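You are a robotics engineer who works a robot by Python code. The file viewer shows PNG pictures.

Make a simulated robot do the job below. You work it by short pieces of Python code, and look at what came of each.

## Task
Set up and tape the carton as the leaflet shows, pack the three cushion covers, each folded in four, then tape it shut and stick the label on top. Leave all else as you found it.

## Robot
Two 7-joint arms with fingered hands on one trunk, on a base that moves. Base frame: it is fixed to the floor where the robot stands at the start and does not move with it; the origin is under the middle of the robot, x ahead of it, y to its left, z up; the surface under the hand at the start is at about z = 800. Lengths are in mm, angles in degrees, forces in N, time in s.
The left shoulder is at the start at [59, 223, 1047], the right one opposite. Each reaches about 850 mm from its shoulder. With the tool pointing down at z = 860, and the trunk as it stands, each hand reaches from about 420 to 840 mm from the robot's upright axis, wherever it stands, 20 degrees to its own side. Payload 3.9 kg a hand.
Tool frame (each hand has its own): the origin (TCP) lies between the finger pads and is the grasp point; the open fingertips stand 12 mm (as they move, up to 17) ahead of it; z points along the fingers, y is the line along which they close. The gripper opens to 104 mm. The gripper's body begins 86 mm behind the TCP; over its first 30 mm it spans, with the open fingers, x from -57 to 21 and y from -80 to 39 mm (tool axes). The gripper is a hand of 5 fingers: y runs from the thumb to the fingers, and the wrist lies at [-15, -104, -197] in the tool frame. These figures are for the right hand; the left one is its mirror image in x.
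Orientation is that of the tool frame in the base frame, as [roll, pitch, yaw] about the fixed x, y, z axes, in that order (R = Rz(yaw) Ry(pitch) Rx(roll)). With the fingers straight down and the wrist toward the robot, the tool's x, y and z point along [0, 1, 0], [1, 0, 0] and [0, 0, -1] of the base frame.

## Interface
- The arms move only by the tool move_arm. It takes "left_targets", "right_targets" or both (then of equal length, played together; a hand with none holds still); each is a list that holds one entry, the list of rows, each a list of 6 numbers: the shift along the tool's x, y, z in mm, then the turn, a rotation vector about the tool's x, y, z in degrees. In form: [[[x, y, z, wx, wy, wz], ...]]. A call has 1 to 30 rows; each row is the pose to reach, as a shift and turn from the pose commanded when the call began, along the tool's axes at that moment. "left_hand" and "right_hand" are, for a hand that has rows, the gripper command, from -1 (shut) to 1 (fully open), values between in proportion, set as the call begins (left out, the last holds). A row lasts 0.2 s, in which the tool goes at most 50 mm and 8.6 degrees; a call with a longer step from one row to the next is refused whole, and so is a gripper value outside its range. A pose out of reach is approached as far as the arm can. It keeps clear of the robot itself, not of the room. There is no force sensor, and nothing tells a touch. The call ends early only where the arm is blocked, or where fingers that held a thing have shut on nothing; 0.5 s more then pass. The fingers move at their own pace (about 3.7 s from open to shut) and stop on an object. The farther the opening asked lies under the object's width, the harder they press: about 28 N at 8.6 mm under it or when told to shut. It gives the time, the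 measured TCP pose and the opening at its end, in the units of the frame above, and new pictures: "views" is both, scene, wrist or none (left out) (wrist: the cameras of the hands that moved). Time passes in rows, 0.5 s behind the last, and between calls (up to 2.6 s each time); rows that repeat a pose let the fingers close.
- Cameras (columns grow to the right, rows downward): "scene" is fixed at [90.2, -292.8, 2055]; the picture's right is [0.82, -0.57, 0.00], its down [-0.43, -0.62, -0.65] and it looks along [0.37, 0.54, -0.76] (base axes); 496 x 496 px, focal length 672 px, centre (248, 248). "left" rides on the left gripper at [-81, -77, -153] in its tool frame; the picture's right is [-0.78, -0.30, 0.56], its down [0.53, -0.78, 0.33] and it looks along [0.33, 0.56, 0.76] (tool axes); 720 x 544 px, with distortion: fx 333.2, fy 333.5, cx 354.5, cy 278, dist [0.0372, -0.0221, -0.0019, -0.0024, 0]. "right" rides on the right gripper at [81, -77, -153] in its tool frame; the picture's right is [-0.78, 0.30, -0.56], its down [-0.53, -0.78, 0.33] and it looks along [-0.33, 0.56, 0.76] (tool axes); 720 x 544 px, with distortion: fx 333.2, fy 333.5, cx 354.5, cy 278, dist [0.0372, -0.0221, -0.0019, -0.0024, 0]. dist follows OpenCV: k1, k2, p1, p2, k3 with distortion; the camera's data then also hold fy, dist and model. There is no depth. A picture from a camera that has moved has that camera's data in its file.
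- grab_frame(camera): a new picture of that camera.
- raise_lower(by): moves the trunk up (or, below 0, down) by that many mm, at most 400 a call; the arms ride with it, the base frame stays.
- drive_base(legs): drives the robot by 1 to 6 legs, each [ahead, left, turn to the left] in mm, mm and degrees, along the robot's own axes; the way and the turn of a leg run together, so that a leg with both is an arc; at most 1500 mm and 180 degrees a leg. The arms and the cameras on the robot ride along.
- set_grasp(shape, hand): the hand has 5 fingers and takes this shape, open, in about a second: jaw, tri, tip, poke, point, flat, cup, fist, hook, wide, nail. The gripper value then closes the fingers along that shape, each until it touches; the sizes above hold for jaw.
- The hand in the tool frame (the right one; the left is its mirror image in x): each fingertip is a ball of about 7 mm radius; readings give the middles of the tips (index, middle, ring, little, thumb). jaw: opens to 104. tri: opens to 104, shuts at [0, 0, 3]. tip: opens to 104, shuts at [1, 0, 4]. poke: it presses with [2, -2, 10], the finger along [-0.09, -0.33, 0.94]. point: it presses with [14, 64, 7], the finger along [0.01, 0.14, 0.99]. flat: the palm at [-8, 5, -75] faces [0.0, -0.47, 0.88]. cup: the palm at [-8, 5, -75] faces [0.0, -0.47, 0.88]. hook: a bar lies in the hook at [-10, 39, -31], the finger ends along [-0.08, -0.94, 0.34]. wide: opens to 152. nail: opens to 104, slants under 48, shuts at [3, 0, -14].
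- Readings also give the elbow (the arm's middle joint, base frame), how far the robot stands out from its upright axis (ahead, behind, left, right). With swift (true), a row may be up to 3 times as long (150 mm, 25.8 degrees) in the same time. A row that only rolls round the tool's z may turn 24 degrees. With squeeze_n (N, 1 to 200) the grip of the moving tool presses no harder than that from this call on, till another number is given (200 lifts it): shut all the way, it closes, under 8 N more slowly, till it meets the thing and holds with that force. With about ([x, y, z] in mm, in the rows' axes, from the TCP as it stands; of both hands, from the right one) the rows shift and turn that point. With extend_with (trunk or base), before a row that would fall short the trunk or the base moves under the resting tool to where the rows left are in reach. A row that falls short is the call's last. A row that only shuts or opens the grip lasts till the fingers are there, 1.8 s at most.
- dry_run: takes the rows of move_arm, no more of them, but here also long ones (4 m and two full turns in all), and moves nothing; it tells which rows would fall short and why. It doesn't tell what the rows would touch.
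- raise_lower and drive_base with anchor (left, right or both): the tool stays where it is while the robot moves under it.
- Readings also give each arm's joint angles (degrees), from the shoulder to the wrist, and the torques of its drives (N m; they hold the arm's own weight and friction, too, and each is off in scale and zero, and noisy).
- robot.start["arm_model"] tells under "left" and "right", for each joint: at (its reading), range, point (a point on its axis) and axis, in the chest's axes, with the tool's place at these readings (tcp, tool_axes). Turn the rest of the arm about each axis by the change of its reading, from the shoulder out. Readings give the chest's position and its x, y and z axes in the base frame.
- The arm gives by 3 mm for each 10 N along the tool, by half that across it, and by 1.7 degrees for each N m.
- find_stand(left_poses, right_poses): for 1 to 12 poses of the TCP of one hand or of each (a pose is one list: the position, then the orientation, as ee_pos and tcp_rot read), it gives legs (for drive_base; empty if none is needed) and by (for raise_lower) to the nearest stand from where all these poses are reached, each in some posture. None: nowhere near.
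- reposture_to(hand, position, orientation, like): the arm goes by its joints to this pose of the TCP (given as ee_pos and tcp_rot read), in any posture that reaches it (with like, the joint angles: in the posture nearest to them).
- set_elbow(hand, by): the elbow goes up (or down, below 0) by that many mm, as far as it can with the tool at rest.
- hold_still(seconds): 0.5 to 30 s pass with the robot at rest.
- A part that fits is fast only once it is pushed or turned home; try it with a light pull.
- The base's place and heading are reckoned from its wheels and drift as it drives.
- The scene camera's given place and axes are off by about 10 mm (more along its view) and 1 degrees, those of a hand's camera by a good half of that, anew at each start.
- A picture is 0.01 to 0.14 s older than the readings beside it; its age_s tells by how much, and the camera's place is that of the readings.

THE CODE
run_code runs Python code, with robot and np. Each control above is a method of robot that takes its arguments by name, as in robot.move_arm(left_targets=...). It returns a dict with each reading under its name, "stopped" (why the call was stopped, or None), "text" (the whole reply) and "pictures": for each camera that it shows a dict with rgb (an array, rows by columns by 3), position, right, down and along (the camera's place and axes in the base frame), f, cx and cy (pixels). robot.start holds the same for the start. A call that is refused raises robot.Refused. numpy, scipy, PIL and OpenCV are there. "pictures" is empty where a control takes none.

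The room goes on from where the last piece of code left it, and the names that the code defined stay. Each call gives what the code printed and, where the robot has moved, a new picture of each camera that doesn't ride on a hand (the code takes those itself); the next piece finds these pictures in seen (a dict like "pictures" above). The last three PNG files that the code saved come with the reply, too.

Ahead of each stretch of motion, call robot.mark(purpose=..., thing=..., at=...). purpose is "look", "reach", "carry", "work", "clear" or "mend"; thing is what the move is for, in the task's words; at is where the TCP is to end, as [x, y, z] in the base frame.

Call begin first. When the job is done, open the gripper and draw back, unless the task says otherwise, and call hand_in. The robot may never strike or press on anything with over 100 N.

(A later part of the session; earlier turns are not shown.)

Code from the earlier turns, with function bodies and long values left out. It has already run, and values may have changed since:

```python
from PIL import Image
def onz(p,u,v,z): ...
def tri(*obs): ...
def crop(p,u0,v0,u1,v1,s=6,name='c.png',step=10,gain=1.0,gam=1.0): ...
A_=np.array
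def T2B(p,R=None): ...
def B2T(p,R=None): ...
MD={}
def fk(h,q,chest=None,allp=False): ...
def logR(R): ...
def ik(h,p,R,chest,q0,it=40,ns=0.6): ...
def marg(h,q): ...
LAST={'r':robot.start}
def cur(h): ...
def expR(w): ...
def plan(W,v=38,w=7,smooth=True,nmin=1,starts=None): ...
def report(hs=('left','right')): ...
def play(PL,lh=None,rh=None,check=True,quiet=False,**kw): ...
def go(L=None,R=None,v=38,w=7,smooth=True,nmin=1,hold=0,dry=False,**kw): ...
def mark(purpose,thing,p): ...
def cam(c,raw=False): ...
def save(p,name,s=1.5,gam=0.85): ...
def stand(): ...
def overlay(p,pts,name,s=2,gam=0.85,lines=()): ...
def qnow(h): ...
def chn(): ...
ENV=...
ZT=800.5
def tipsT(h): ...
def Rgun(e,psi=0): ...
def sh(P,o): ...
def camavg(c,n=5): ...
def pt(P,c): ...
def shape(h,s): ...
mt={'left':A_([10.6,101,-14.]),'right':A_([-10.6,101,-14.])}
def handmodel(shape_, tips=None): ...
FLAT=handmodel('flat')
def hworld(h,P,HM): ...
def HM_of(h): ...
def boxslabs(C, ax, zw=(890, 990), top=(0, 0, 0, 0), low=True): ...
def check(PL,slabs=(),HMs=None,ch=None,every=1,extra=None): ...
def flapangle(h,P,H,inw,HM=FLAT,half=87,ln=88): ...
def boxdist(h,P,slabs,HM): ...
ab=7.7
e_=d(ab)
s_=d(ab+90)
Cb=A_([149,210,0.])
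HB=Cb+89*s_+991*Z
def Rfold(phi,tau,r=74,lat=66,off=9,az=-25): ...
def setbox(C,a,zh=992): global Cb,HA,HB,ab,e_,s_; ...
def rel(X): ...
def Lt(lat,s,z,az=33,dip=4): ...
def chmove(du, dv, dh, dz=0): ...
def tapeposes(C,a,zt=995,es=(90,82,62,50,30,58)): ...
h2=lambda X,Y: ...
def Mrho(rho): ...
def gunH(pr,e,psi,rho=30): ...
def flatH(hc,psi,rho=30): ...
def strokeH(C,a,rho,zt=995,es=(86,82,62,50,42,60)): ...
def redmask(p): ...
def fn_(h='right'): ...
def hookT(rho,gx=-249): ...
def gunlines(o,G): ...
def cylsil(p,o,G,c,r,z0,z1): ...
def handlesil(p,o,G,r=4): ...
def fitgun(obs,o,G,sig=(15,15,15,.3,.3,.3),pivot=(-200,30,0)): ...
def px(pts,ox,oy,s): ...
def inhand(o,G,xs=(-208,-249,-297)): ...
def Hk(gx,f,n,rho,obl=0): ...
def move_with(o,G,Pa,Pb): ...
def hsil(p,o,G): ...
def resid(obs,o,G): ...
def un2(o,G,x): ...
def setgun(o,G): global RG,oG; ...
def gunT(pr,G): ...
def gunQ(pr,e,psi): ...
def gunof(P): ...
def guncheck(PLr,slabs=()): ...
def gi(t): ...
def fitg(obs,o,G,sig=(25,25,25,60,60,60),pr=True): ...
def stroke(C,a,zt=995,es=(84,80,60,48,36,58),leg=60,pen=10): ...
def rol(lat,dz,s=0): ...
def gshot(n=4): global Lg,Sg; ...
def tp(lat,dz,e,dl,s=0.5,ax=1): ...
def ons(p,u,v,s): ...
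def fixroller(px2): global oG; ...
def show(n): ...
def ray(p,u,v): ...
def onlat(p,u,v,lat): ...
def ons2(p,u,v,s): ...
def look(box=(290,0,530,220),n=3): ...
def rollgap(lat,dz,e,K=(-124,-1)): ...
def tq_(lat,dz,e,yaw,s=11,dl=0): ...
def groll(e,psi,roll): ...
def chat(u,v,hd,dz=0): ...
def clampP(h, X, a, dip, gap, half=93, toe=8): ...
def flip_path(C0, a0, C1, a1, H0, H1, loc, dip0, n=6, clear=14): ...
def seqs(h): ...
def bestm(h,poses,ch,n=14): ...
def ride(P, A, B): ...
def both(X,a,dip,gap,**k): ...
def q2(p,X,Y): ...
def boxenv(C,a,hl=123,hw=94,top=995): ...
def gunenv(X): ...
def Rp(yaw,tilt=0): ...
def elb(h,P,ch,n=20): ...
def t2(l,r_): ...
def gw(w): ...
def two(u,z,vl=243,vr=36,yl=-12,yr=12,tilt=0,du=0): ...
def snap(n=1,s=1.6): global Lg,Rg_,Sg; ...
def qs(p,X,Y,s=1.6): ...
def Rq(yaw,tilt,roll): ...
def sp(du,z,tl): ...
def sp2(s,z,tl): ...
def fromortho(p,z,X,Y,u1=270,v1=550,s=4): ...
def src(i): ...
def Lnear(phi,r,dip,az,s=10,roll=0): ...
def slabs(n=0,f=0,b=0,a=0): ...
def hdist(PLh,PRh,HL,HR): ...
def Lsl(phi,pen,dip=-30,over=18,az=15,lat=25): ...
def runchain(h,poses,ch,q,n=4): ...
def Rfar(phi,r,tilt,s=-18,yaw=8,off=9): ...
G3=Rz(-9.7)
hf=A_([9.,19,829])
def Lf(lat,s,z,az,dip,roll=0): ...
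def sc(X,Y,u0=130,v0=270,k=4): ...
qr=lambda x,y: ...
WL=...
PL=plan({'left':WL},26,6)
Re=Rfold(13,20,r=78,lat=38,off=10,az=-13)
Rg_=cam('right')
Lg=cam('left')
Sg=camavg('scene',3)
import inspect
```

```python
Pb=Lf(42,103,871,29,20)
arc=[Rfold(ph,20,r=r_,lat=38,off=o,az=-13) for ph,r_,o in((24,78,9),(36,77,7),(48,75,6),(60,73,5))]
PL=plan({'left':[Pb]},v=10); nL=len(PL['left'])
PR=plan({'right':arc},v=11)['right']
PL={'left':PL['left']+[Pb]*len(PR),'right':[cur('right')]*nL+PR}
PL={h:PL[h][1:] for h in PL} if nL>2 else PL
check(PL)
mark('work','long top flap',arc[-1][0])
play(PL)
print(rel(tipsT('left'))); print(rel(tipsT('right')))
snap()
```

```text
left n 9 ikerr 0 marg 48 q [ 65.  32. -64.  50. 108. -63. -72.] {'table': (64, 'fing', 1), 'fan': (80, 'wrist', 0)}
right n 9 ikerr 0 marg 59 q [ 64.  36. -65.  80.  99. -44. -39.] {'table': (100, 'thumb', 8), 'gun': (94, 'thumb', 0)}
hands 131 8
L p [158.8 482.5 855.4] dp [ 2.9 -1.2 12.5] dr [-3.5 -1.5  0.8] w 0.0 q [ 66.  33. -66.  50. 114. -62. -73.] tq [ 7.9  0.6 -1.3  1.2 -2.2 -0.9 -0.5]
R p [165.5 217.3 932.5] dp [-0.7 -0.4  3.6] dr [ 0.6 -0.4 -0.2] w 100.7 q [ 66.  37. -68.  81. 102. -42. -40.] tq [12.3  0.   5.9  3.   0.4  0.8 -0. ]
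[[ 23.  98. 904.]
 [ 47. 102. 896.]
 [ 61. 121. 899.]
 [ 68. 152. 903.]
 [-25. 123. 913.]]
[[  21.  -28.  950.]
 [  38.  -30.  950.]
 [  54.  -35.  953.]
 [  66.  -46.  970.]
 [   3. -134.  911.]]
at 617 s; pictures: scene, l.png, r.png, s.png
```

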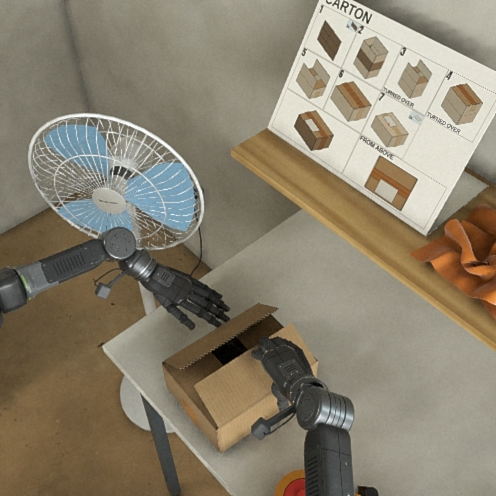

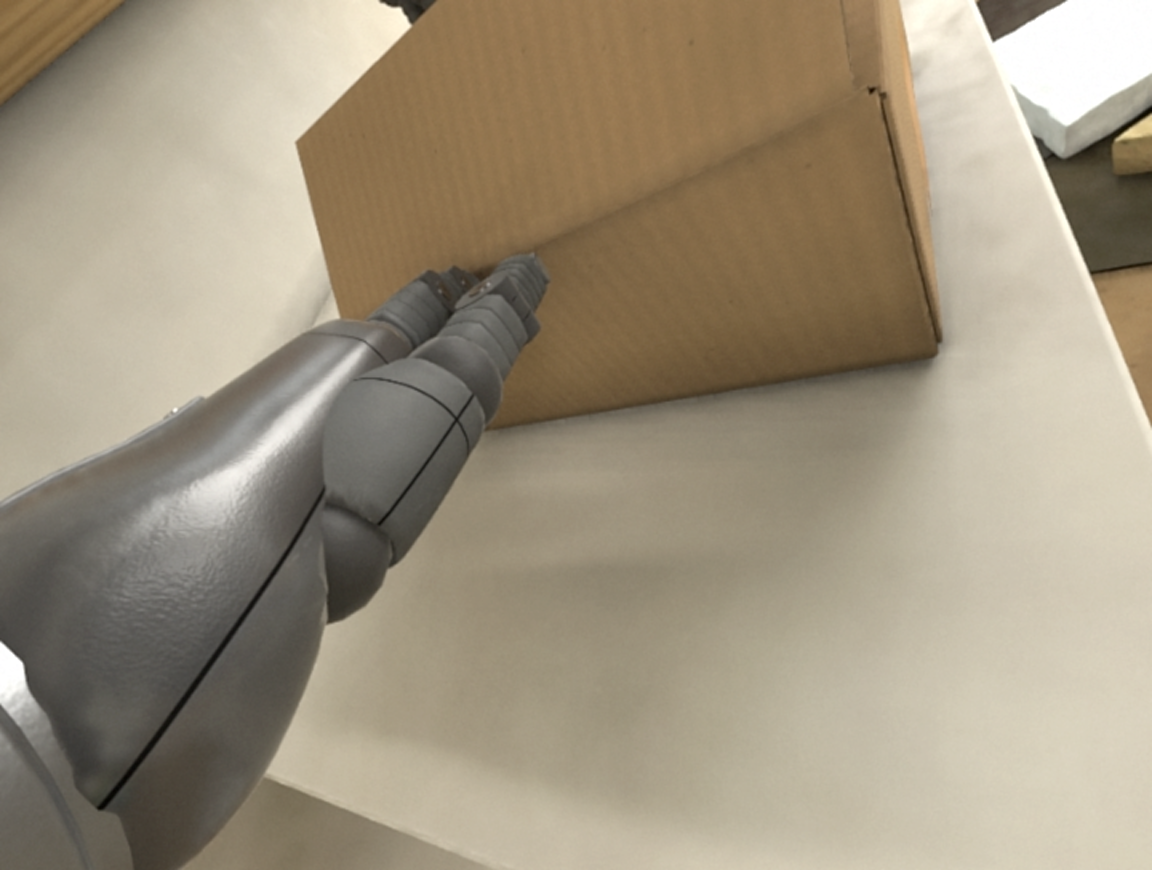

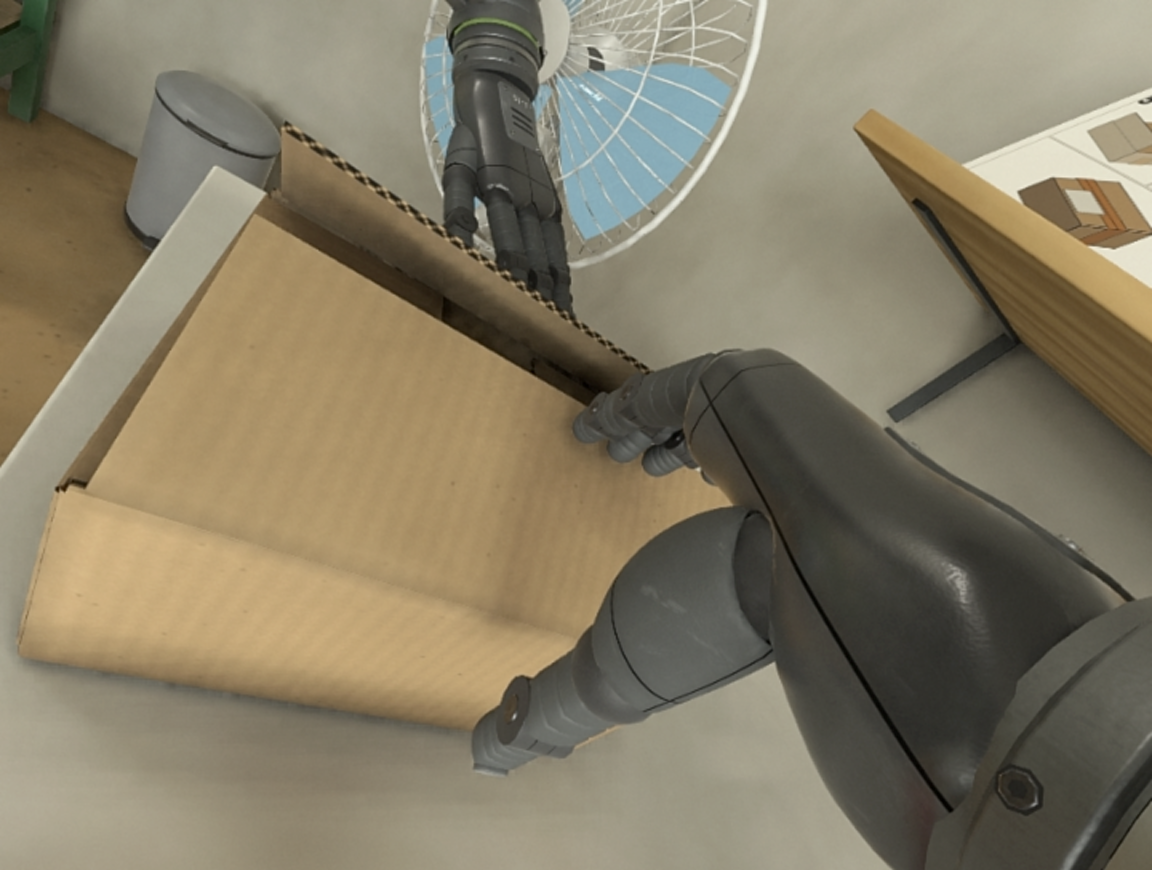

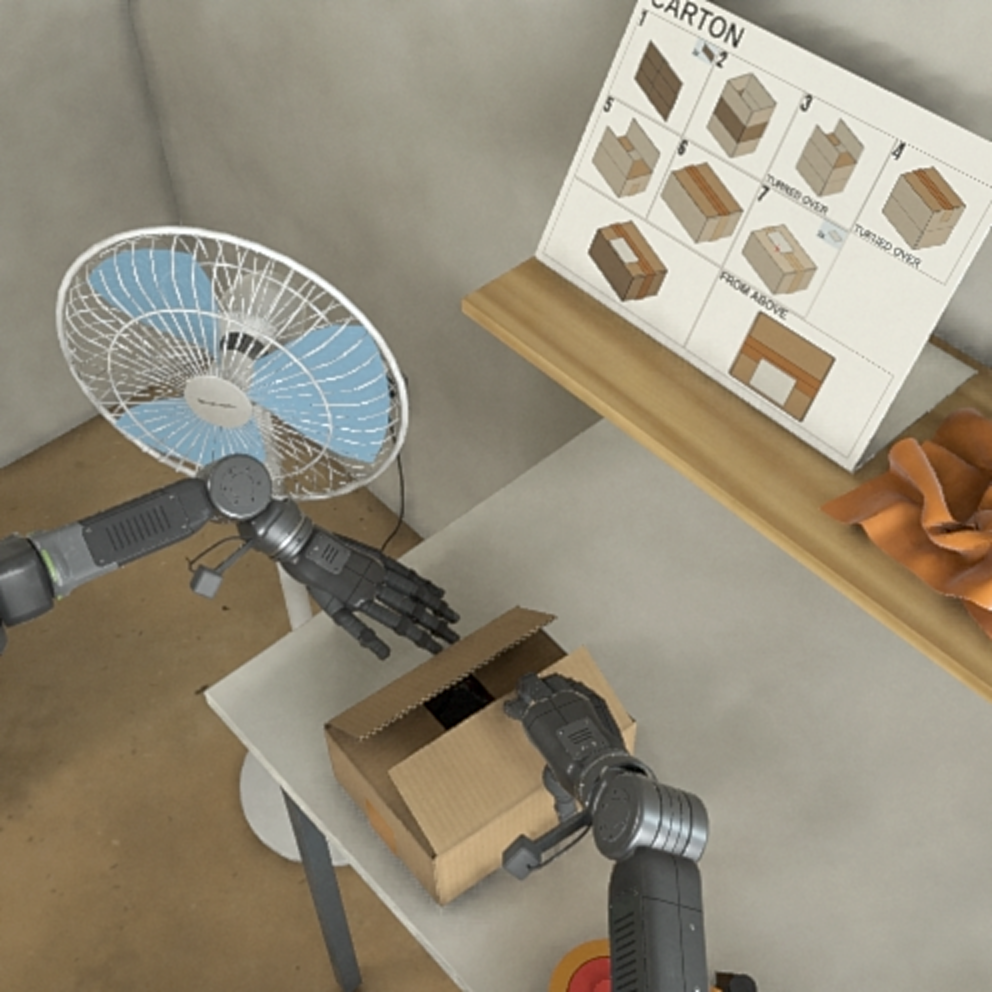

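```python
arc=[Rfold(ph,20,r=r_,lat=38,off=o,az=-13) for ph,r_,o in((75,71,5),(90,69,5))]
mark('work','long top flap',arc[-1][0])
go(R=arc,v=11); report(['left'])
print(rel(tipsT('left'))); print(rel(tipsT('right')))
snap()
```

```text
R p [166.3 227.  896.8] dp [-0.5  1.   3.7] dr [ 0.8 -0.4 -0. ] w 104.0 q [ 62.  35. -67.  77. 102. -40. -44.] tq [12.3  0.7  4.6  2.6  0.2  0.4 -0. ]
L p [159.3 481.9 856.6] dp [ 3.5 -1.8 13.7] dr [-3.7 -1.6  0.9] w 0.0 q [ 66.  33. -66.  50. 114. -62. -73.] tq [ 7.1  1.3 -2.1  0.5 -2.6 -1.1 -0.6]
[[ 23.  99. 902.]
 [ 48. 101. 897.]
 [ 62. 121. 900.]
 [ 68. 153. 904.]
 [-24. 123. 915.]]
[[  21.  -16.  915.]
 [  37.  -15.  915.]
 [  54.  -25.  918.]
 [  67.  -36.  935.]
 [   3. -125.  875.]]
at 618 s; pictures: scene, l.png, r.png, s.png
```

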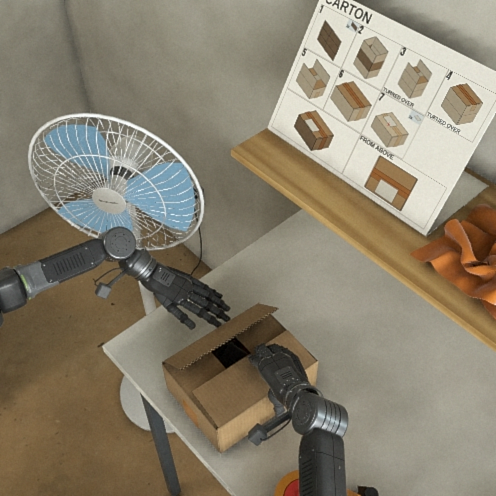

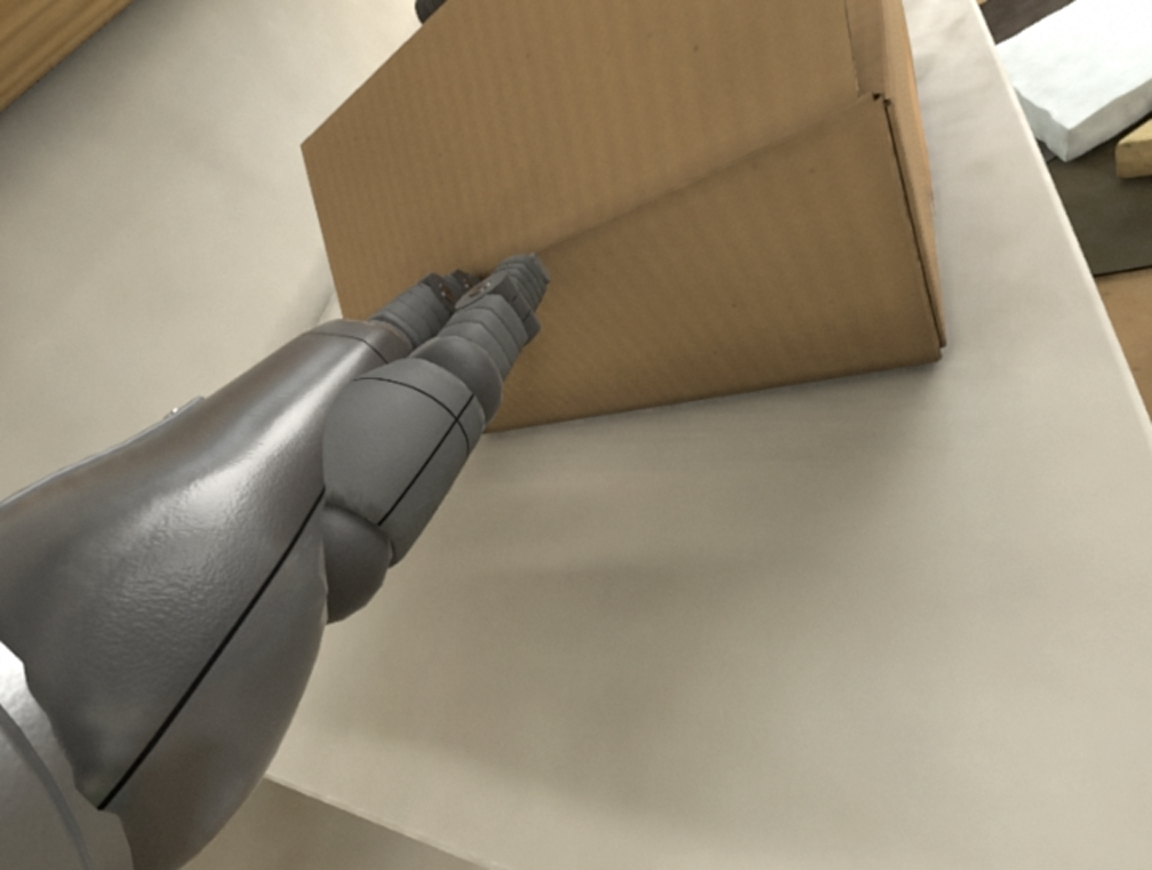

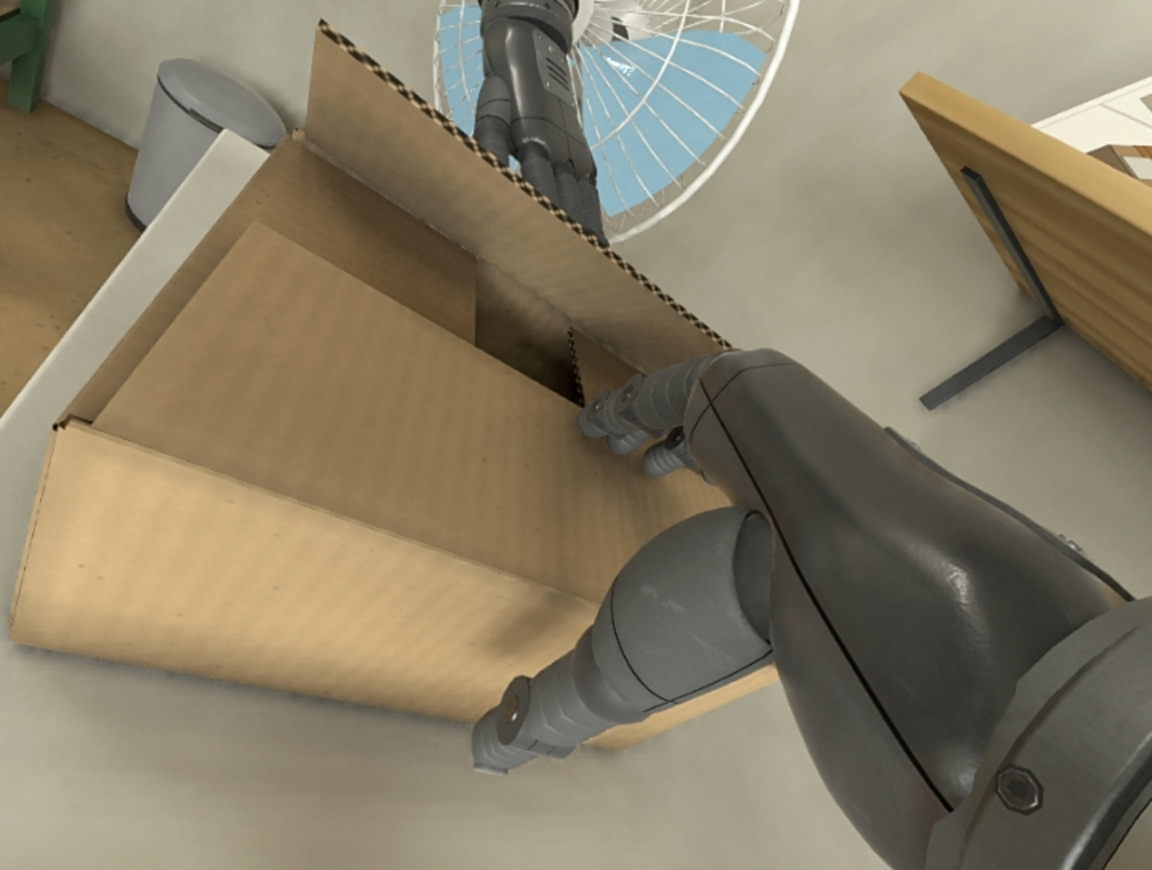

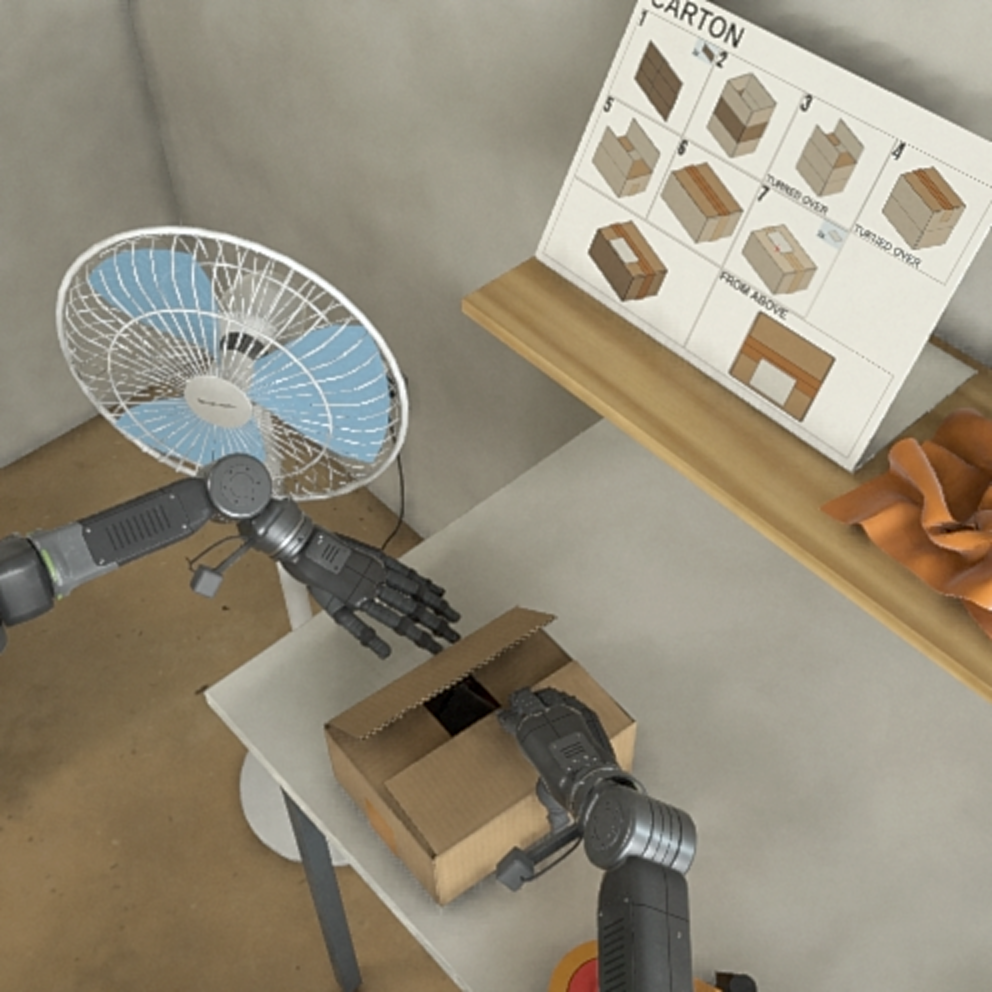

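```python
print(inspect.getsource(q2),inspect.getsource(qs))
def T3(*o):
    X,e=tri(*o); return rel(X),e
print('A near free',T3(qs(Rg_,255,225),q2(Sg,384,781)))
print('B near free',T3(qs(Rg_,321,19),q2(Sg,359,741)))
print('near right top corner',T3(qs(Rg_,55,428),q2(Sg,434,856)))
print('near left top corner',T3(qs(Rg_,298,131),q2(Sg,326,725),qs(Lg,880,96)))
print('near right bottom',rel(onz(*qs(Rg_,10,642),ZT)),rel(onz(*q2(Sg,441,904),ZT)), 'near left bottom',rel(onz(*qs(Lg,941,359),ZT)))
print('far right top',rel(onz(*q2(Sg,636,721),904)),'A far free',rel(onz(*q2(Sg,571,662),907)))
print('A near hinge',rel(onz(*qs(Rg_,95,428),906)))
crop(Sg,150,290,330,460,6,'c.png',10,gam=0.75)
```

```text
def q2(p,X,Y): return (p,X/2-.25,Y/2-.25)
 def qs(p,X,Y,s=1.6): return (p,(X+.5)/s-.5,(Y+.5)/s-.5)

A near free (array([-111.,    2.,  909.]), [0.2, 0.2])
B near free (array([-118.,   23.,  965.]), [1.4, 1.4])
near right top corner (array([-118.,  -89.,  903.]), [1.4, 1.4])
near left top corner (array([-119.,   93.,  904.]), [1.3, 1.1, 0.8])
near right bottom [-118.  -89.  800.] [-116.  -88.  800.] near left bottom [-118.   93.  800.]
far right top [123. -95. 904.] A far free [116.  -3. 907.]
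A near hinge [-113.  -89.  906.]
at 618 s; pictures: c.png
```

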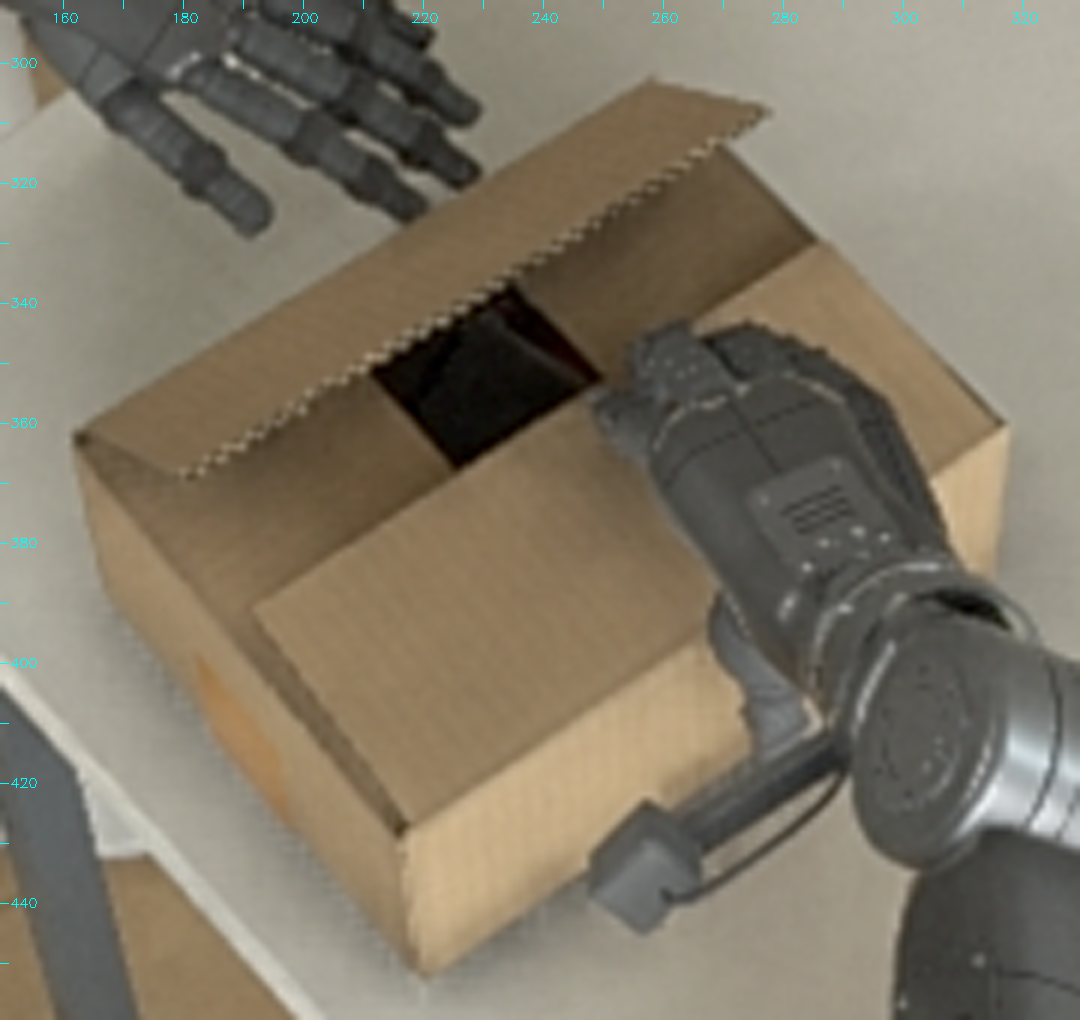

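```python
Cn=Cb+2.3*e_-0.5*s_; setbox(Cn[:2],-5.2,905); print(Cb)
ftL=A_(LAST['r']['left_fingertips']); print(ftL.round())
Lw=[Lt(33,112,903,29,19),Lt(22,100,948,31,14),Lt(-5,60,986,33,9),Lt(-32,8,984,33,5),Lt(-35,-5,969,33,4)]
arc=[Lt(-35,-28+89*(1-np.sin(np.radians(ph))),z0+89*np.cos(np.radians(ph)),33,dp_) for ph,z0,dp_ in((62,912,4),(76,911,3.5),(90,910.5,3))]
slB=boxslabs(Cb,ab,(902,901),(90,90,48,90))
PL=plan({'left':Lw[:4]},v=32); PL['left']+=plan({'left':[Lw[4]]+arc},v=13,starts={'left':Lw[3]})['left']
check(PL)
print([round(boxdist('left',P,slB,FLAT)[0]) for P in PL['left']])
a=hworld('right',cur('right'),HM_of('right'))
print([round((np.linalg.norm(a[:,None]-hworld('left',P,FLAT)[None],axis=2)-HM_of('right')[2][:,None]-FLAT[2][None]).min()) for P in PL['left']])
print(rel(hworld('left',arc[-1],FLAT)).tolist(),FLAT[2])
```

```text
[159.76 298.84   0.  ]
[[-12.  97. -26.]
 [ 11. 106. -19.]
 [ 33.  97. -24.]
 [ 54.  73. -33.]
 [-41.  56. -47.]]
left n 15 ikerr 0 marg 44 q [ 48.  39. -61.  85. 106. -38. -57.] {'table': (74, 'fing', 0), 'fan': (70, 'wrist', 1)}
[10, 16, 28, 34, 32, 20, 8, 7, -2, -5, -7, -10, -8, -13, -14]
[111, 112, 108, 100, 86, 67, 51, 44, 38, 33, 29, 24, 21, 20, 20]
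[[-164.0, 199.0, 982.0], [-141.0, 163.0, 959.0], [-125.0, 138.0, 944.0], [-222.0, 112.0, 958.0], [-193.0, 132.0, 960.0], [-96.0, 135.0, 935.0], [-83.0, 115.0, 933.0], [-70.0, 95.0, 931.0], [-57.0, 75.0, 929.0], [-115.0, 123.0, 935.0], [-102.0, 103.0, 933.0], [-89.0, 83.0, 931.0], [-76.0, 63.0, 929.0], [-131.0, 112.0, 935.0], [-118.0, 92.0, 933.0], [-105.0, 72.0, 931.0], [-92.0, 52.0, 929.0], [-89.0, 44.0, 924.0], [-81.0, 29.0, 921.0], [-73.0, 15.0, 917.0], [-64.0, 0.0, 914.0], [-56.0, -14.0, 911.0], [-48.0, -29.0, 908.0], [-74.0, 52.0, 925.0], [-64.0, 36.0, 921.0], [-54.0, 21.0, 916.0], [-44.0, 6.0, 912.0], [-34.0, -10.0, 908.0], [-24.0, -25.0, 904.0], [-61.0, 63.0, 926.0], [-51.0, 49.0, 921.0], [-41.0, 36.0, 917.0], [-31.0, 22.0, 913.0], [-22.0, 8.0, 909.0], [-12.0, -5.0, 904.0], [-51.0, 75.0, 927.0], [-42.0, 66.0, 923.0], [-33.0, 56.0, 920.0], [-24.0, 46.0, 917.0], [-15.0, 36.0, 913.0], [-7.0, 26.0, 910.0], [-138.0, 105.0, 931.0], [-135.0, 85.0, 928.0], [-131.0, 65.0, 925.0], [-128.0, 45.0, 922.0], [-128.0, 45.0, 922.0], [-120.0, 27.0, 920.0], [-112.0, 9.0, 917.0], [-105.0, -9.0, 914.0]] [46.   34.   28.   22.    9.   17.   16.   15.   14.   17.   16.   15.   14.   17.   16.   15.   14.   10.    9.4   8.8   8.2   7.6   7.   10.    9.4   8.8
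  8.2   7.6   7.   10.    9.4   8.8   8.2   7.6   7.   10.    9.4   8.8   8.2   7.6   7.   17.   15.67 14.33 13.   12.   10.67  9.33  8.  ]
at 618 s; pictures: none, as the robot has not moved
```

```python
mark('work','long top flap',arc[-1][0])
play(PL); report(['right'])
print(rel(tipsT('left'))); print(rel(tipsT('right')))
snap()
```

```text
L p [ 84.2 346.  850.4] dp [ 0.4 -1.1  2.7] dr [-0.1 -0.5 -0.1] w 0.0 q [ 52.  41. -67.  86. 110. -35. -58.] tq [11.9  3.2  5.8  1.8  0.2  0.2  0. ]
R p [166.5 228.  896. ] dp [-0.3  2.1  2.9] dr [ 0.7 -0.3  0.2] w 101.3 q [ 62.  34. -67.  77. 102. -40. -44.] tq [12.7  2.2  5.6  1.7  0.2  0.5 -0.1]
[[-49. -32. 916.]
 [-23. -27. 913.]
 [-11.  -8. 914.]
 [ -6.  25. 914.]
 [-97.  -8. 917.]]
[[  18.  -14.  915.]
 [  36.  -17.  912.]
 [  52.  -22.  917.]
 [  65.  -33.  934.]
 [   3. -123.  874.]]
at 622 s; pictures: scene, l.png, r.png, s.png
```

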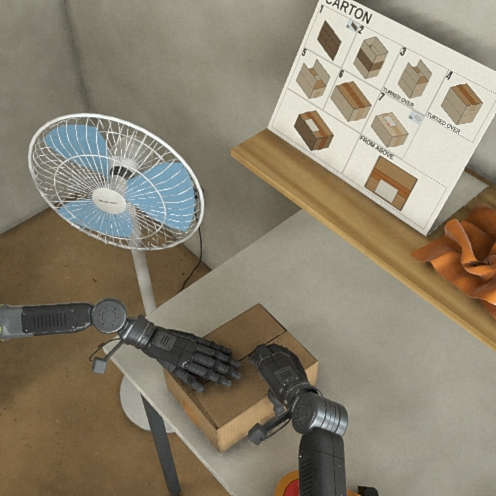

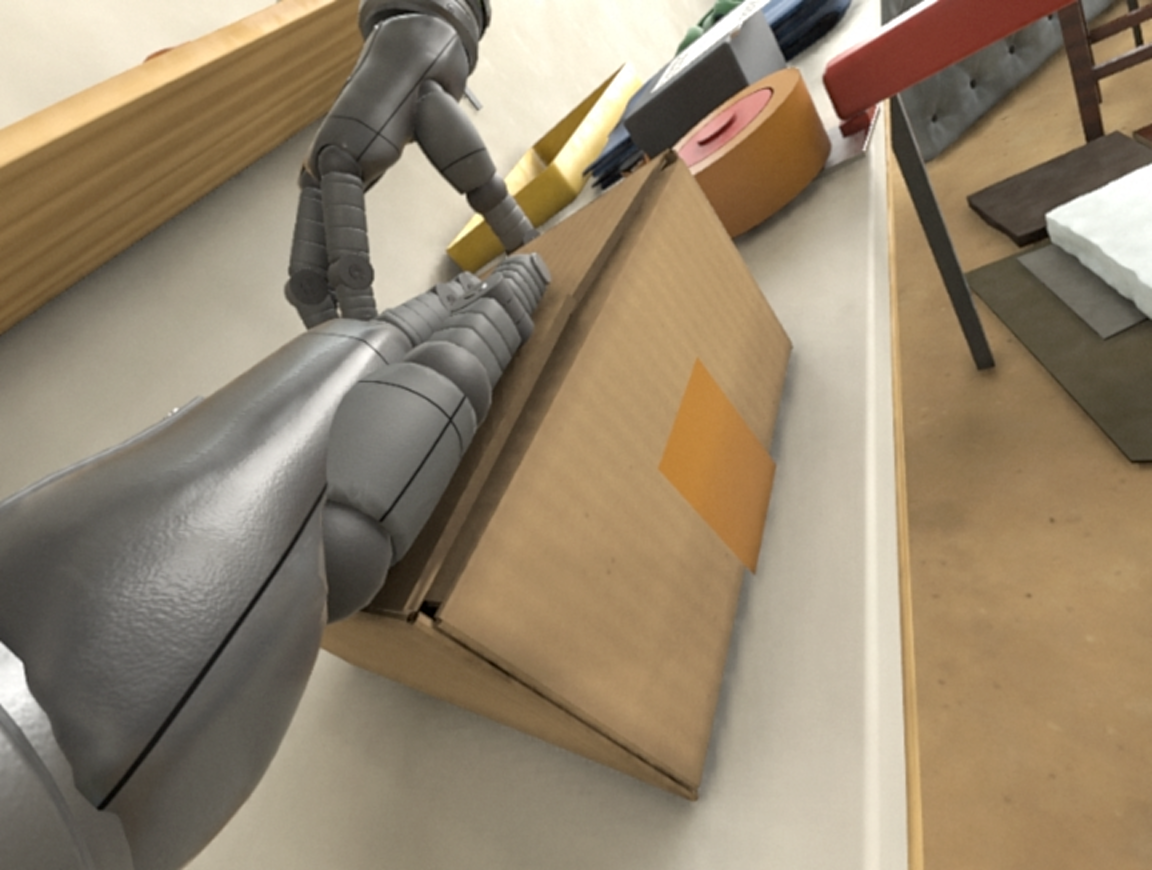

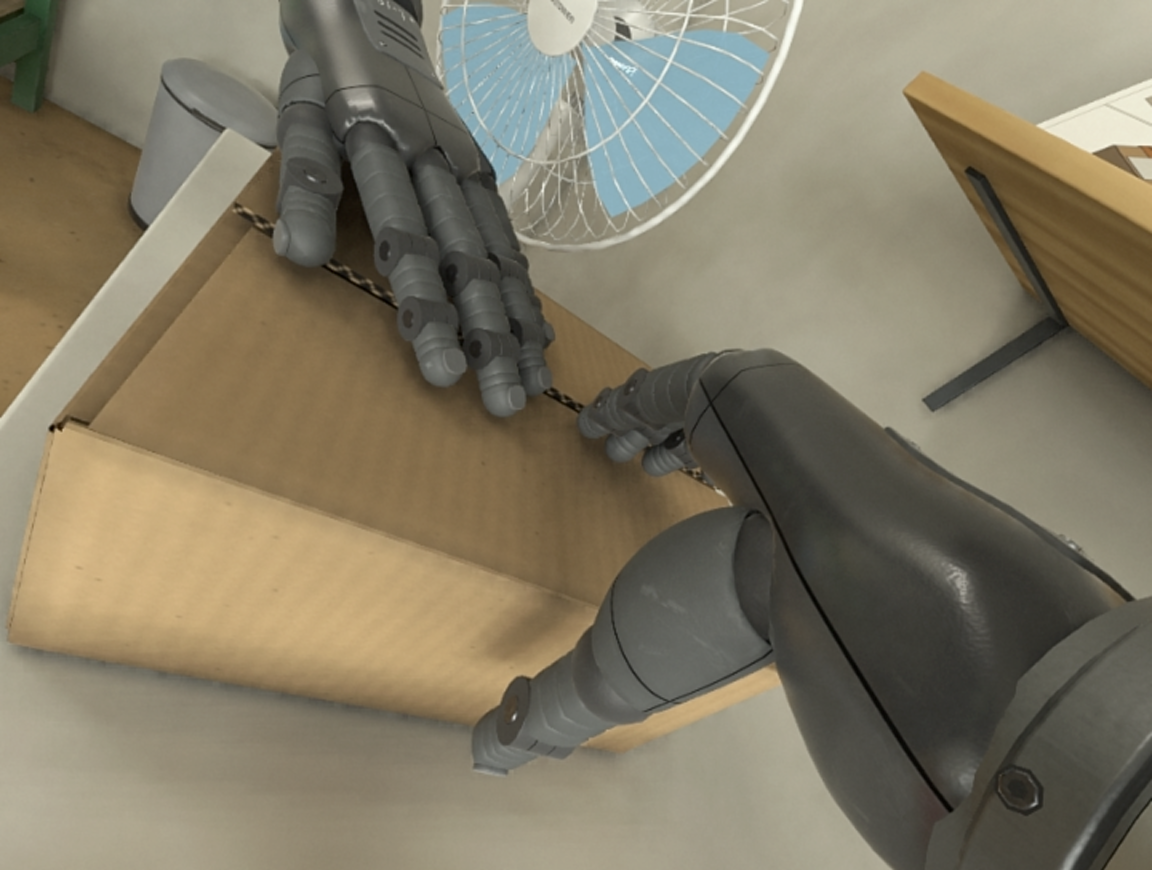

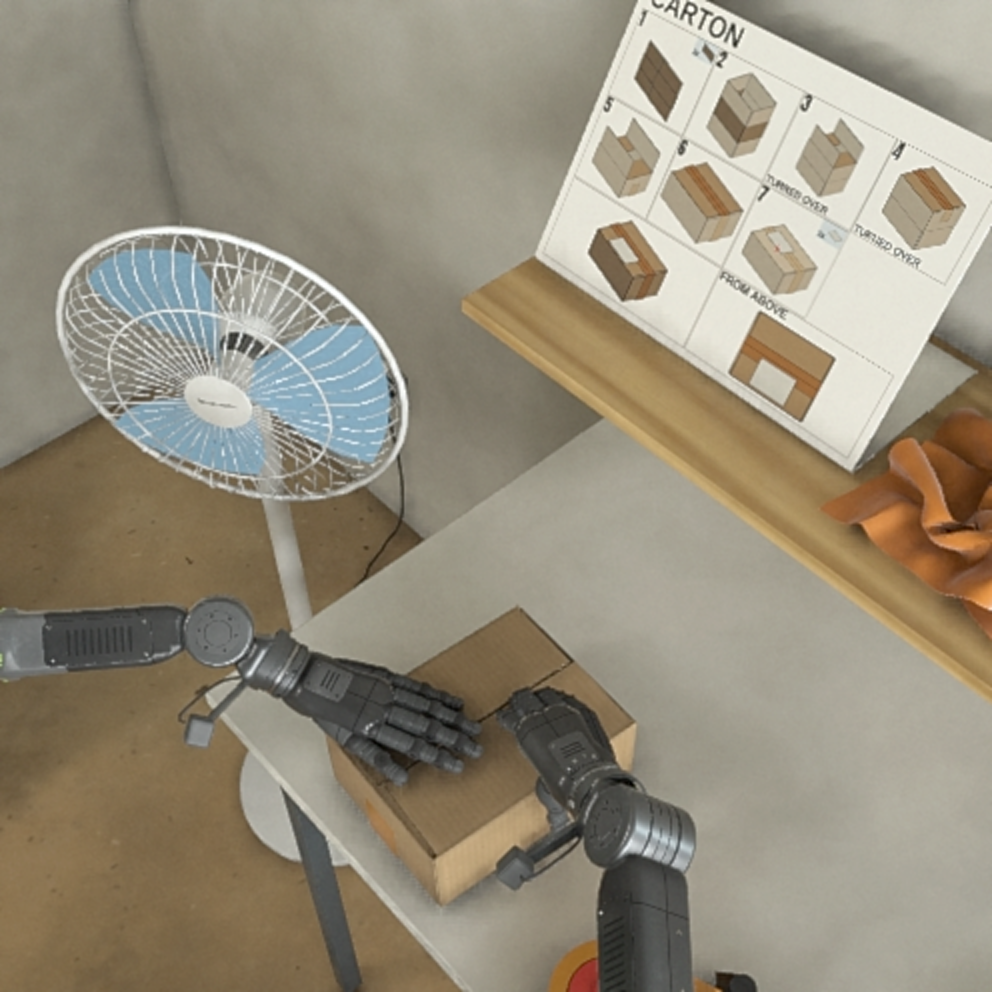

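```python
import itertools
ch0=chn(); (su,sv),hd0=stand(); sh0=hd0
print(G3.round(3),hf,oG.round(1))
Ppick=Hk(-262,28,18,-55,-4); print(Ppick[0].round(),Ppick[1].round(2), rel(Ppick[0]))
print(ENV['shelf'](A_([380,300,1139.])),ENV['shelf'](A_([420,560,1139.])),ENV['shelf'](A_([420,500,1139.])),ENV['shelf'](A_([420,450,1139.])))
print(qnow('right'),qnow('left')); print(LAST['r']['text'][-900:])
```

```text
[[ 0.99  0.17  0.  ]
 [-0.17  0.99 -0.  ]
 [-0.    0.    1.  ]] [  9.  19. 829.] [-278.6  -36.3  -35.8]
[-102.  -13.  821.] [[-0.98  0.04 -0.17]
 [ 0.16  0.58 -0.8 ]
 [ 0.07 -0.82 -0.57]] [-233. -334.  821.]
12.0 0.0 0.0 0.0
[ 62.1  34.5 -67.2  77.4 101.5 -40.4 -44.1] [ 52.   40.7 -66.8  86.5 110.  -34.7 -57.9]
3, 56.4, -46.8]]
left_joint angles: [52.0, 40.7, -66.8, 86.5, 110.0, -34.7, -57.9]
left_joint torques: [11.86, 3.21, 5.75, 1.81, 0.2, 0.21, 0.0]
left_elbow: [-4.0, 623.0, 1028.0]
right_ee_pos: [464.7, 250.8, 896.0]
right_tcp_rot: [159.2, 0.1, 170.9]
right_width: 101.3
right_shape: jaw
right_fingertips: [[6.4, 59.1, 1.9], [-11.4, 58.4, 4.9], [-28.5, 58.3, 0.1], [-43.2, 57.1, -18.8], [-1.0, -58.3, 1.4]]
right_joint angles: [62.1, 34.5, -67.2, 77.4, 101.5, -40.4, -44.1]
right_joint torques: [12.67, 2.17, 5.56, 1.74, 0.16, 0.47, -0.11]
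right_elbow: [259.0, -151.0, 1056.0]
left joints allow a turn about the tool's z of: [140.0, -10.0]
trunk travel left (down, up): [-304.0, 88.0]
robot x, y, heading: [-103.2, 152.6, 15.7]
stands out: [640.0, 360.0, 500.0, 470.0]
chest position: [-123.9, 149.7, 1188.5]
chest axes: [[0.9617, 0.2724, -0.0308], [-0.2725, 0.9621, -0.0001], [0.0296, 0.0085, 0.9995]]
at 622 s; pictures: none, as the robot has not moved
```

```python
Ppick=Hk(-262,28,18,-55,-4)
def gi_(t,Gi): return expR(logR(Gi@G3.T)*t)@G3
opk=hf+G3@A_([168,-30,0.]); print(opk)
Gi=Rgun(70,ab)
seq=[Ppick,gunT(opk+[15,0,70],gi_(.1,Gi)),gunT([225,40,925],gi_(.55,Gi)),gunT([300,150,890],Gi),gunQ(rol(150,-58),84,ab),gunQ(rol(112,-58),88,ab),gunQ(rol(112,5),82,ab),gunQ(rol(28,3),57,ab),tp(-123,12,45,13),tp(-136,0,20,0),tp(-134,-4,2,0),tp(-133,-35,2,0),tq_(-134,-60,68,0,5)]
for P in seq: print(P[0].round(),pt(P,[-15,-104,-197]).round())
res=[]
for u,v,hd,dz in itertools.product((-450,-410,-370),(40,100,160),(0,10,20),(0,-70)):
    ch=chat(u,v,hd,dz)
    ql,el=ik('left',*T2B(*cur('left')),ch,qnow('left'),80)
    q,e=ik('right',*T2B(*seq[0]),ch,qnow('right'),100)
    if e>2 or el>2: print(u,v,hd,dz,'fail',round(e),round(el)); continue
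    o=[]; qq=q
    for a,b in zip(seq[:-1],seq[1:]):
        out,mm,we=runchain('right',[a,b],ch,qq,n=4); qq=out[-1]; o.append(mm if we<2 else -we)
    print(u,v,hd,dz,'L',round(marg('left',ql)),'pick',round(marg('right',q)),o)
```

```text
[169.54 -38.88 829.  ]
[-102.  -13.  821.] [ -57.   83. 1017.]
[-89.  28. 869.] [ -59.   28. 1090.]
[  12.  176. 1054.] [  78.   25. 1205.]
[ 201.  218. 1146.] [ 216.   -5. 1153.]
[ 275.  347. 1124.] [ 290.  124. 1122.]
[ 256.  349. 1126.] [ 271.  126. 1121.]
[ 227.  351. 1186.] [ 243.  129. 1184.]
[  34.  369. 1137.] [  47.  147. 1151.]
[-169.  388. 1098.] [-159.  166. 1119.]
[-232.  394.  992.] [-234.  173. 1023.]
[-243.  395.  903.] [-256.  175.  938.]
[-242.  395.  872.] [-255.  175.  907.]
[ -81.  385. 1101.] [ -66.  162. 1108.]
-450 40 0 0 L 34 pick 23 [27, 30, -44, -132, -128, -111, -77, 13, 15, 16, 17, 17]
-450 40 0 -70 L 35 pick 18 [23, 29, -51, -140, -136, -118, -71, 13, 14, 14, 16, 17]
-450 40 10 0 L 39 pick 23 [27, 42, 5, -124, -116, -97, -60, -199, -220, -213, -183, -173]
-450 40 10 -70 L 40 pick 18 [23, 38, 5, -124, -122, -102, -60, -206, -247, -243, -220, -204]
-450 40 20 0 L 29 pick 24 [27, 33, 36, -102, -98, -75, 19, 22, 23, 25, 26, 29]
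-450 40 20 -70 L 42 pick 18 [23, 32, 37, -98, -94, -73, 18, 24, 25, 26, 28, 30]
-450 100 0 0 L 38 pick 23 [27, 40, -35, -150, -141, -119, -52, 16, 21, 25, 27, 27]
-450 100 0 -70 L 40 pick 18 [23, 36, -35, -147, -139, -117, -54, 16, 19, 23, 26, 26]
-450 100 10 0 L 42 pick 23 [27, 37, 28, -108, -103, -80, -81, -197, -213, -206, -175, -168]
-450 100 10 -70 L 44 pick 18 [22, 36, 28, -105, -100, -78, -81, -204, -241, -237, -213, -199]
-450 100 20 0 L 43 pick 24 [21, 28, 30, -72, -69, -46, -107, -207, -214, -206, -176, -181]
-450 100 20 -70 L 45 pick 18 [19, 27, 31, -69, -65, -44, 31, 20, 16, 18, 24, 24]
-450 160 0 0 L 44 pick 23 [27, 39, -26, -132, -126, -102, -33, 20, 23, 25, 33, 32]
-450 160 0 -70 L 47 pick 17 [22, 35, -26, -129, -123, -101, -36, 20, 18, 18, 24, 26]
-450 160 10 0 L 47 pick 23 [26, 33, 29, -84, -82, -61, 23, 19, 17, 20, 29, 28]
-450 160 10 -70 L 49 pick 17 [22, 32, 29, -77, -74, -54, -99, -215, -247, -243, -219, -210]
-450 160 20 0 L 41 pick 24 [18, 24, 23, -44, -40, -17, -124, -232, -239, -228, -197, -201]
-450 160 20 -70 L 45 pick 17 [15, 23, 25, -39, -35, -14, 41, 10, 6, 7, 14, 14]
-410 40 0 0 L 31 pick 22 [26, 34, 5, -103, -98, -84, -126, -274, -282, -267, -228, -231]
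-410 40 0 -70 L 32 pick 17 [23, 33, 5, -101, -96, -83, -127, -284, -314, -306, -271, -265]
-410 40 10 0 L 38 pick 22 [27, 34, 32, -105, -99, -77, 6, 14, 16, 19, 21, 22]
-410 40 10 -70 L 39 pick 18 [23, 33, 33, -102, -96, -75, 5, 13, 15, 17, 20, 22]
-410 40 20 0 L 41 pick 23 [20, 26, 39, -53, -48, -26, -107, -208, -222, -214, -183, -176]
-410 40 20 -70 L 42 pick 18 [18, 25, 41, -49, -44, -24, 24, 21, 22, 24, 26, 29]
-410 100 0 0 L 37 pick 22 [26, 37, 22, -102, -95, -74, -97, -250, -259, -244, -203, -206]
-410 100 0 -70 L 38 pick 17 [22, 36, 23, -103, -93, -72, -9, 20, 20, 22, 25, 26]
-410 100 10 0 L 42 pick 22 [22, 28, 35, -64, -58, -38, -104, -226, -238, -227, -191, -188]
-410 100 10 -70 L 44 pick 17 [19, 27, 36, -71, -66, -45, 18, 22, 19, 20, 26, 26]
-410 100 20 0 L 44 pick 23 [14, 20, 31, -30, -26, 20, 34, 17, 17, 22, 31, 26]
-410 100 20 -70 L 46 pick 18 [11, 19, 32, -26, -15, 23, 36, 15, 13, 15, 22, 20]
-410 160 0 0 L 45 pick 22 [26, 33, 31, -84, -78, -55, -98, -238, -247, -233, -194, -195]
-410 160 0 -70 L 47 pick 17 [22, 32, 31, -81, -76, -54, -98, -248, -280, -272, -238, -231]
-410 160 10 0 L 48 pick 23 [18, 24, 29, -41, -37, -17, -123, -234, -242, -231, -195, -199]
-410 160 10 -70 L 50 pick 17 [15, 23, 29, -39, -35, -15, 28, 12, 8, 9, 16, 16]
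-410 160 20 0 L 49 pick 20 [10, 16, 23, 5, 18, 38, 38, 7, 7, 12, 22, 17]
-410 160 20 -70 L 50 pick 14 [7, 15, 24, 16, 22, 39, 38, 5, 2, 4, 12, 10]
-370 40 0 0 L 27 pick 21 [25, 35, 21, -79, -74, -59, 0, 6, 1, 3, 8, 2]
-370 40 0 -70 L 27 pick 17 [22, 34, 22, -77, -72, -58, -2, 6, 0, 1, 4, 1]
-370 40 10 0 L 37 pick 21 [22, 27, 38, -55, -50, -31, 11, 13, 14, 18, 20, 21]
-370 40 10 -70 L 38 pick 17 [19, 26, 39, -52, -46, -27, -111, -271, -304, -297, -262, -254]
-370 40 20 0 L 41 pick 22 [14, 19, 43, -10, -2, 23, 31, 21, 21, 23, 24, 27]
-370 40 20 -70 L 42 pick 18 [11, 17, 44, -3, 11, 25, 33, 22, 20, 21, 22, 27]
-370 100 0 0 L 34 pick 21 [22, 28, 30, -68, -59, -37, -126, -281, -285, -262, -215, -229]
-370 100 0 -70 L 36 pick 17 [20, 27, 31, -71, -64, -43, 5, 13, 15, 19, 23, 22]
-370 100 10 0 L 42 pick 21 [15, 20, 38, -32, -28, -16, -127, -255, -263, -247, -205, -211]
-370 100 10 -70 L 44 pick 17 [12, 19, 38, -28, -24, 15, 23, 18, 15, 17, 24, 22]
-370 100 20 0 L 45 pick 20 [7, 12, 33, 33, 33, 36, 37, 13, 14, 20, 30, 22]
-370 100 20 -70 L 46 pick 14 [4, 11, 34, 35, 35, 37, 37, 12, 11, 13, 21, 16]
-370 160 0 0 L 45 pick 21 [18, 24, 34, -40, -35, -17, 16, 14, 14, 17, 27, 24]
-370 160 0 -70 L 38 pick 16 [15, 23, 33, -40, -35, -15, 16, 13, 9, 10, 17, 17]
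-370 160 10 0 L 50 pick 21 [10, 16, 29, 5, 17, 27, 35, 9, 8, 14, 24, 18]
-370 160 10 -70 L 47 pick 15 [7, 15, 30, 15, 22, 28, 35, 7, 4, 6, 14, 12]
-370 160 20 0 L 51 pick 14 [3, 8, 21, 27, 36, 43, 30, 3, 3, 11, 21, 12]
-370 160 20 -70 L 52 pick 7 [-3, 7, 25, 30, 38, 45, 29, 1, -3, 3, 11, 6]
at 622 s; pictures: none, as the robot has not moved
```

```python
Lg=camavg('left',3); Sg=camavg('scene',4)
o3=hf-G3@A_([-168,30,0])
b=overlay(Lg,{},None,3,lines=gunlines(o3,G3)); Image.fromarray(b[:520,1150:2160]).save('o2.png')
c=overlay(Sg,{},None,6,lines=gunlines(o3,G3)); Image.fromarray(c[440*6:,250*6:420*6]).save('o3.png')
Pr=cur('right'); hovH=sh(Ppick,[-4,48,125])
print(np.degrees(np.linalg.norm(logR(Pr[1].T@hovH[1]))))
for P in (hovH,sh(Ppick,[-4,48,25]),Ppick):
    q,e=ik('right',*T2B(*P),chn(),qnow('right'),100); print(q.round(),round(e),marg('right',q).round(),B2T(fk('right',q,chn(),True)[2][3]).round())
print(MD['right']['rg'].T)
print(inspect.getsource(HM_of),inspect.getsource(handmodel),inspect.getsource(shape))
```

```text
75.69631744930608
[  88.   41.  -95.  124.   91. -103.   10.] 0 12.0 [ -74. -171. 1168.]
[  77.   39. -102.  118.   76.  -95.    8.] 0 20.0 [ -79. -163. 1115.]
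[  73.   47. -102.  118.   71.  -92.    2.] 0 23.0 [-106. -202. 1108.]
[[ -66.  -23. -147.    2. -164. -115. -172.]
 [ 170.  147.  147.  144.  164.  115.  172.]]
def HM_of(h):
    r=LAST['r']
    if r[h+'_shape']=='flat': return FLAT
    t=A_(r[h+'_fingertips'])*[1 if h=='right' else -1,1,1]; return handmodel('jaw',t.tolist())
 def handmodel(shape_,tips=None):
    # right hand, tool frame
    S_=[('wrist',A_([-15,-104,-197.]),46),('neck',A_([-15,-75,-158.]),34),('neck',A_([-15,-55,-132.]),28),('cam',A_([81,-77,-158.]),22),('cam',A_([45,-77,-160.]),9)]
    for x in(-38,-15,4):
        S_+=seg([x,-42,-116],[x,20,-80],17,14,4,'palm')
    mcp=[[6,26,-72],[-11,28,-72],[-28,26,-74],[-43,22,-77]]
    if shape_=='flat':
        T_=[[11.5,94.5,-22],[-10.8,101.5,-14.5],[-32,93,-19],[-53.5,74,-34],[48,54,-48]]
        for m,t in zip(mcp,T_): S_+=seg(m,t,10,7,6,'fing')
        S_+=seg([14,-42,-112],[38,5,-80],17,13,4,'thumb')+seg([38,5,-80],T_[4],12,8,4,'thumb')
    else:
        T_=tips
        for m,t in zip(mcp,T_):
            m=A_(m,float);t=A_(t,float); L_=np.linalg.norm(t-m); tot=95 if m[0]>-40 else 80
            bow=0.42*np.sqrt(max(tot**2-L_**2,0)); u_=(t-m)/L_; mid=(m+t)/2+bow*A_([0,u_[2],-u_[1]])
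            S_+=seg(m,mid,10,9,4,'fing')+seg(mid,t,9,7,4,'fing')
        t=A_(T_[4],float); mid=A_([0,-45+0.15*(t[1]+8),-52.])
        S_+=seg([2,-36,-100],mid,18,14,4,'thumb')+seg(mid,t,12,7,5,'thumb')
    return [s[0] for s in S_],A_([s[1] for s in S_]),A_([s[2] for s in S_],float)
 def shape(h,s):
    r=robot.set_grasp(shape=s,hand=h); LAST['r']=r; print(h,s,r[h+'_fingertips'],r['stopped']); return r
at 622 s; pictures: o2.png, o3.png
```

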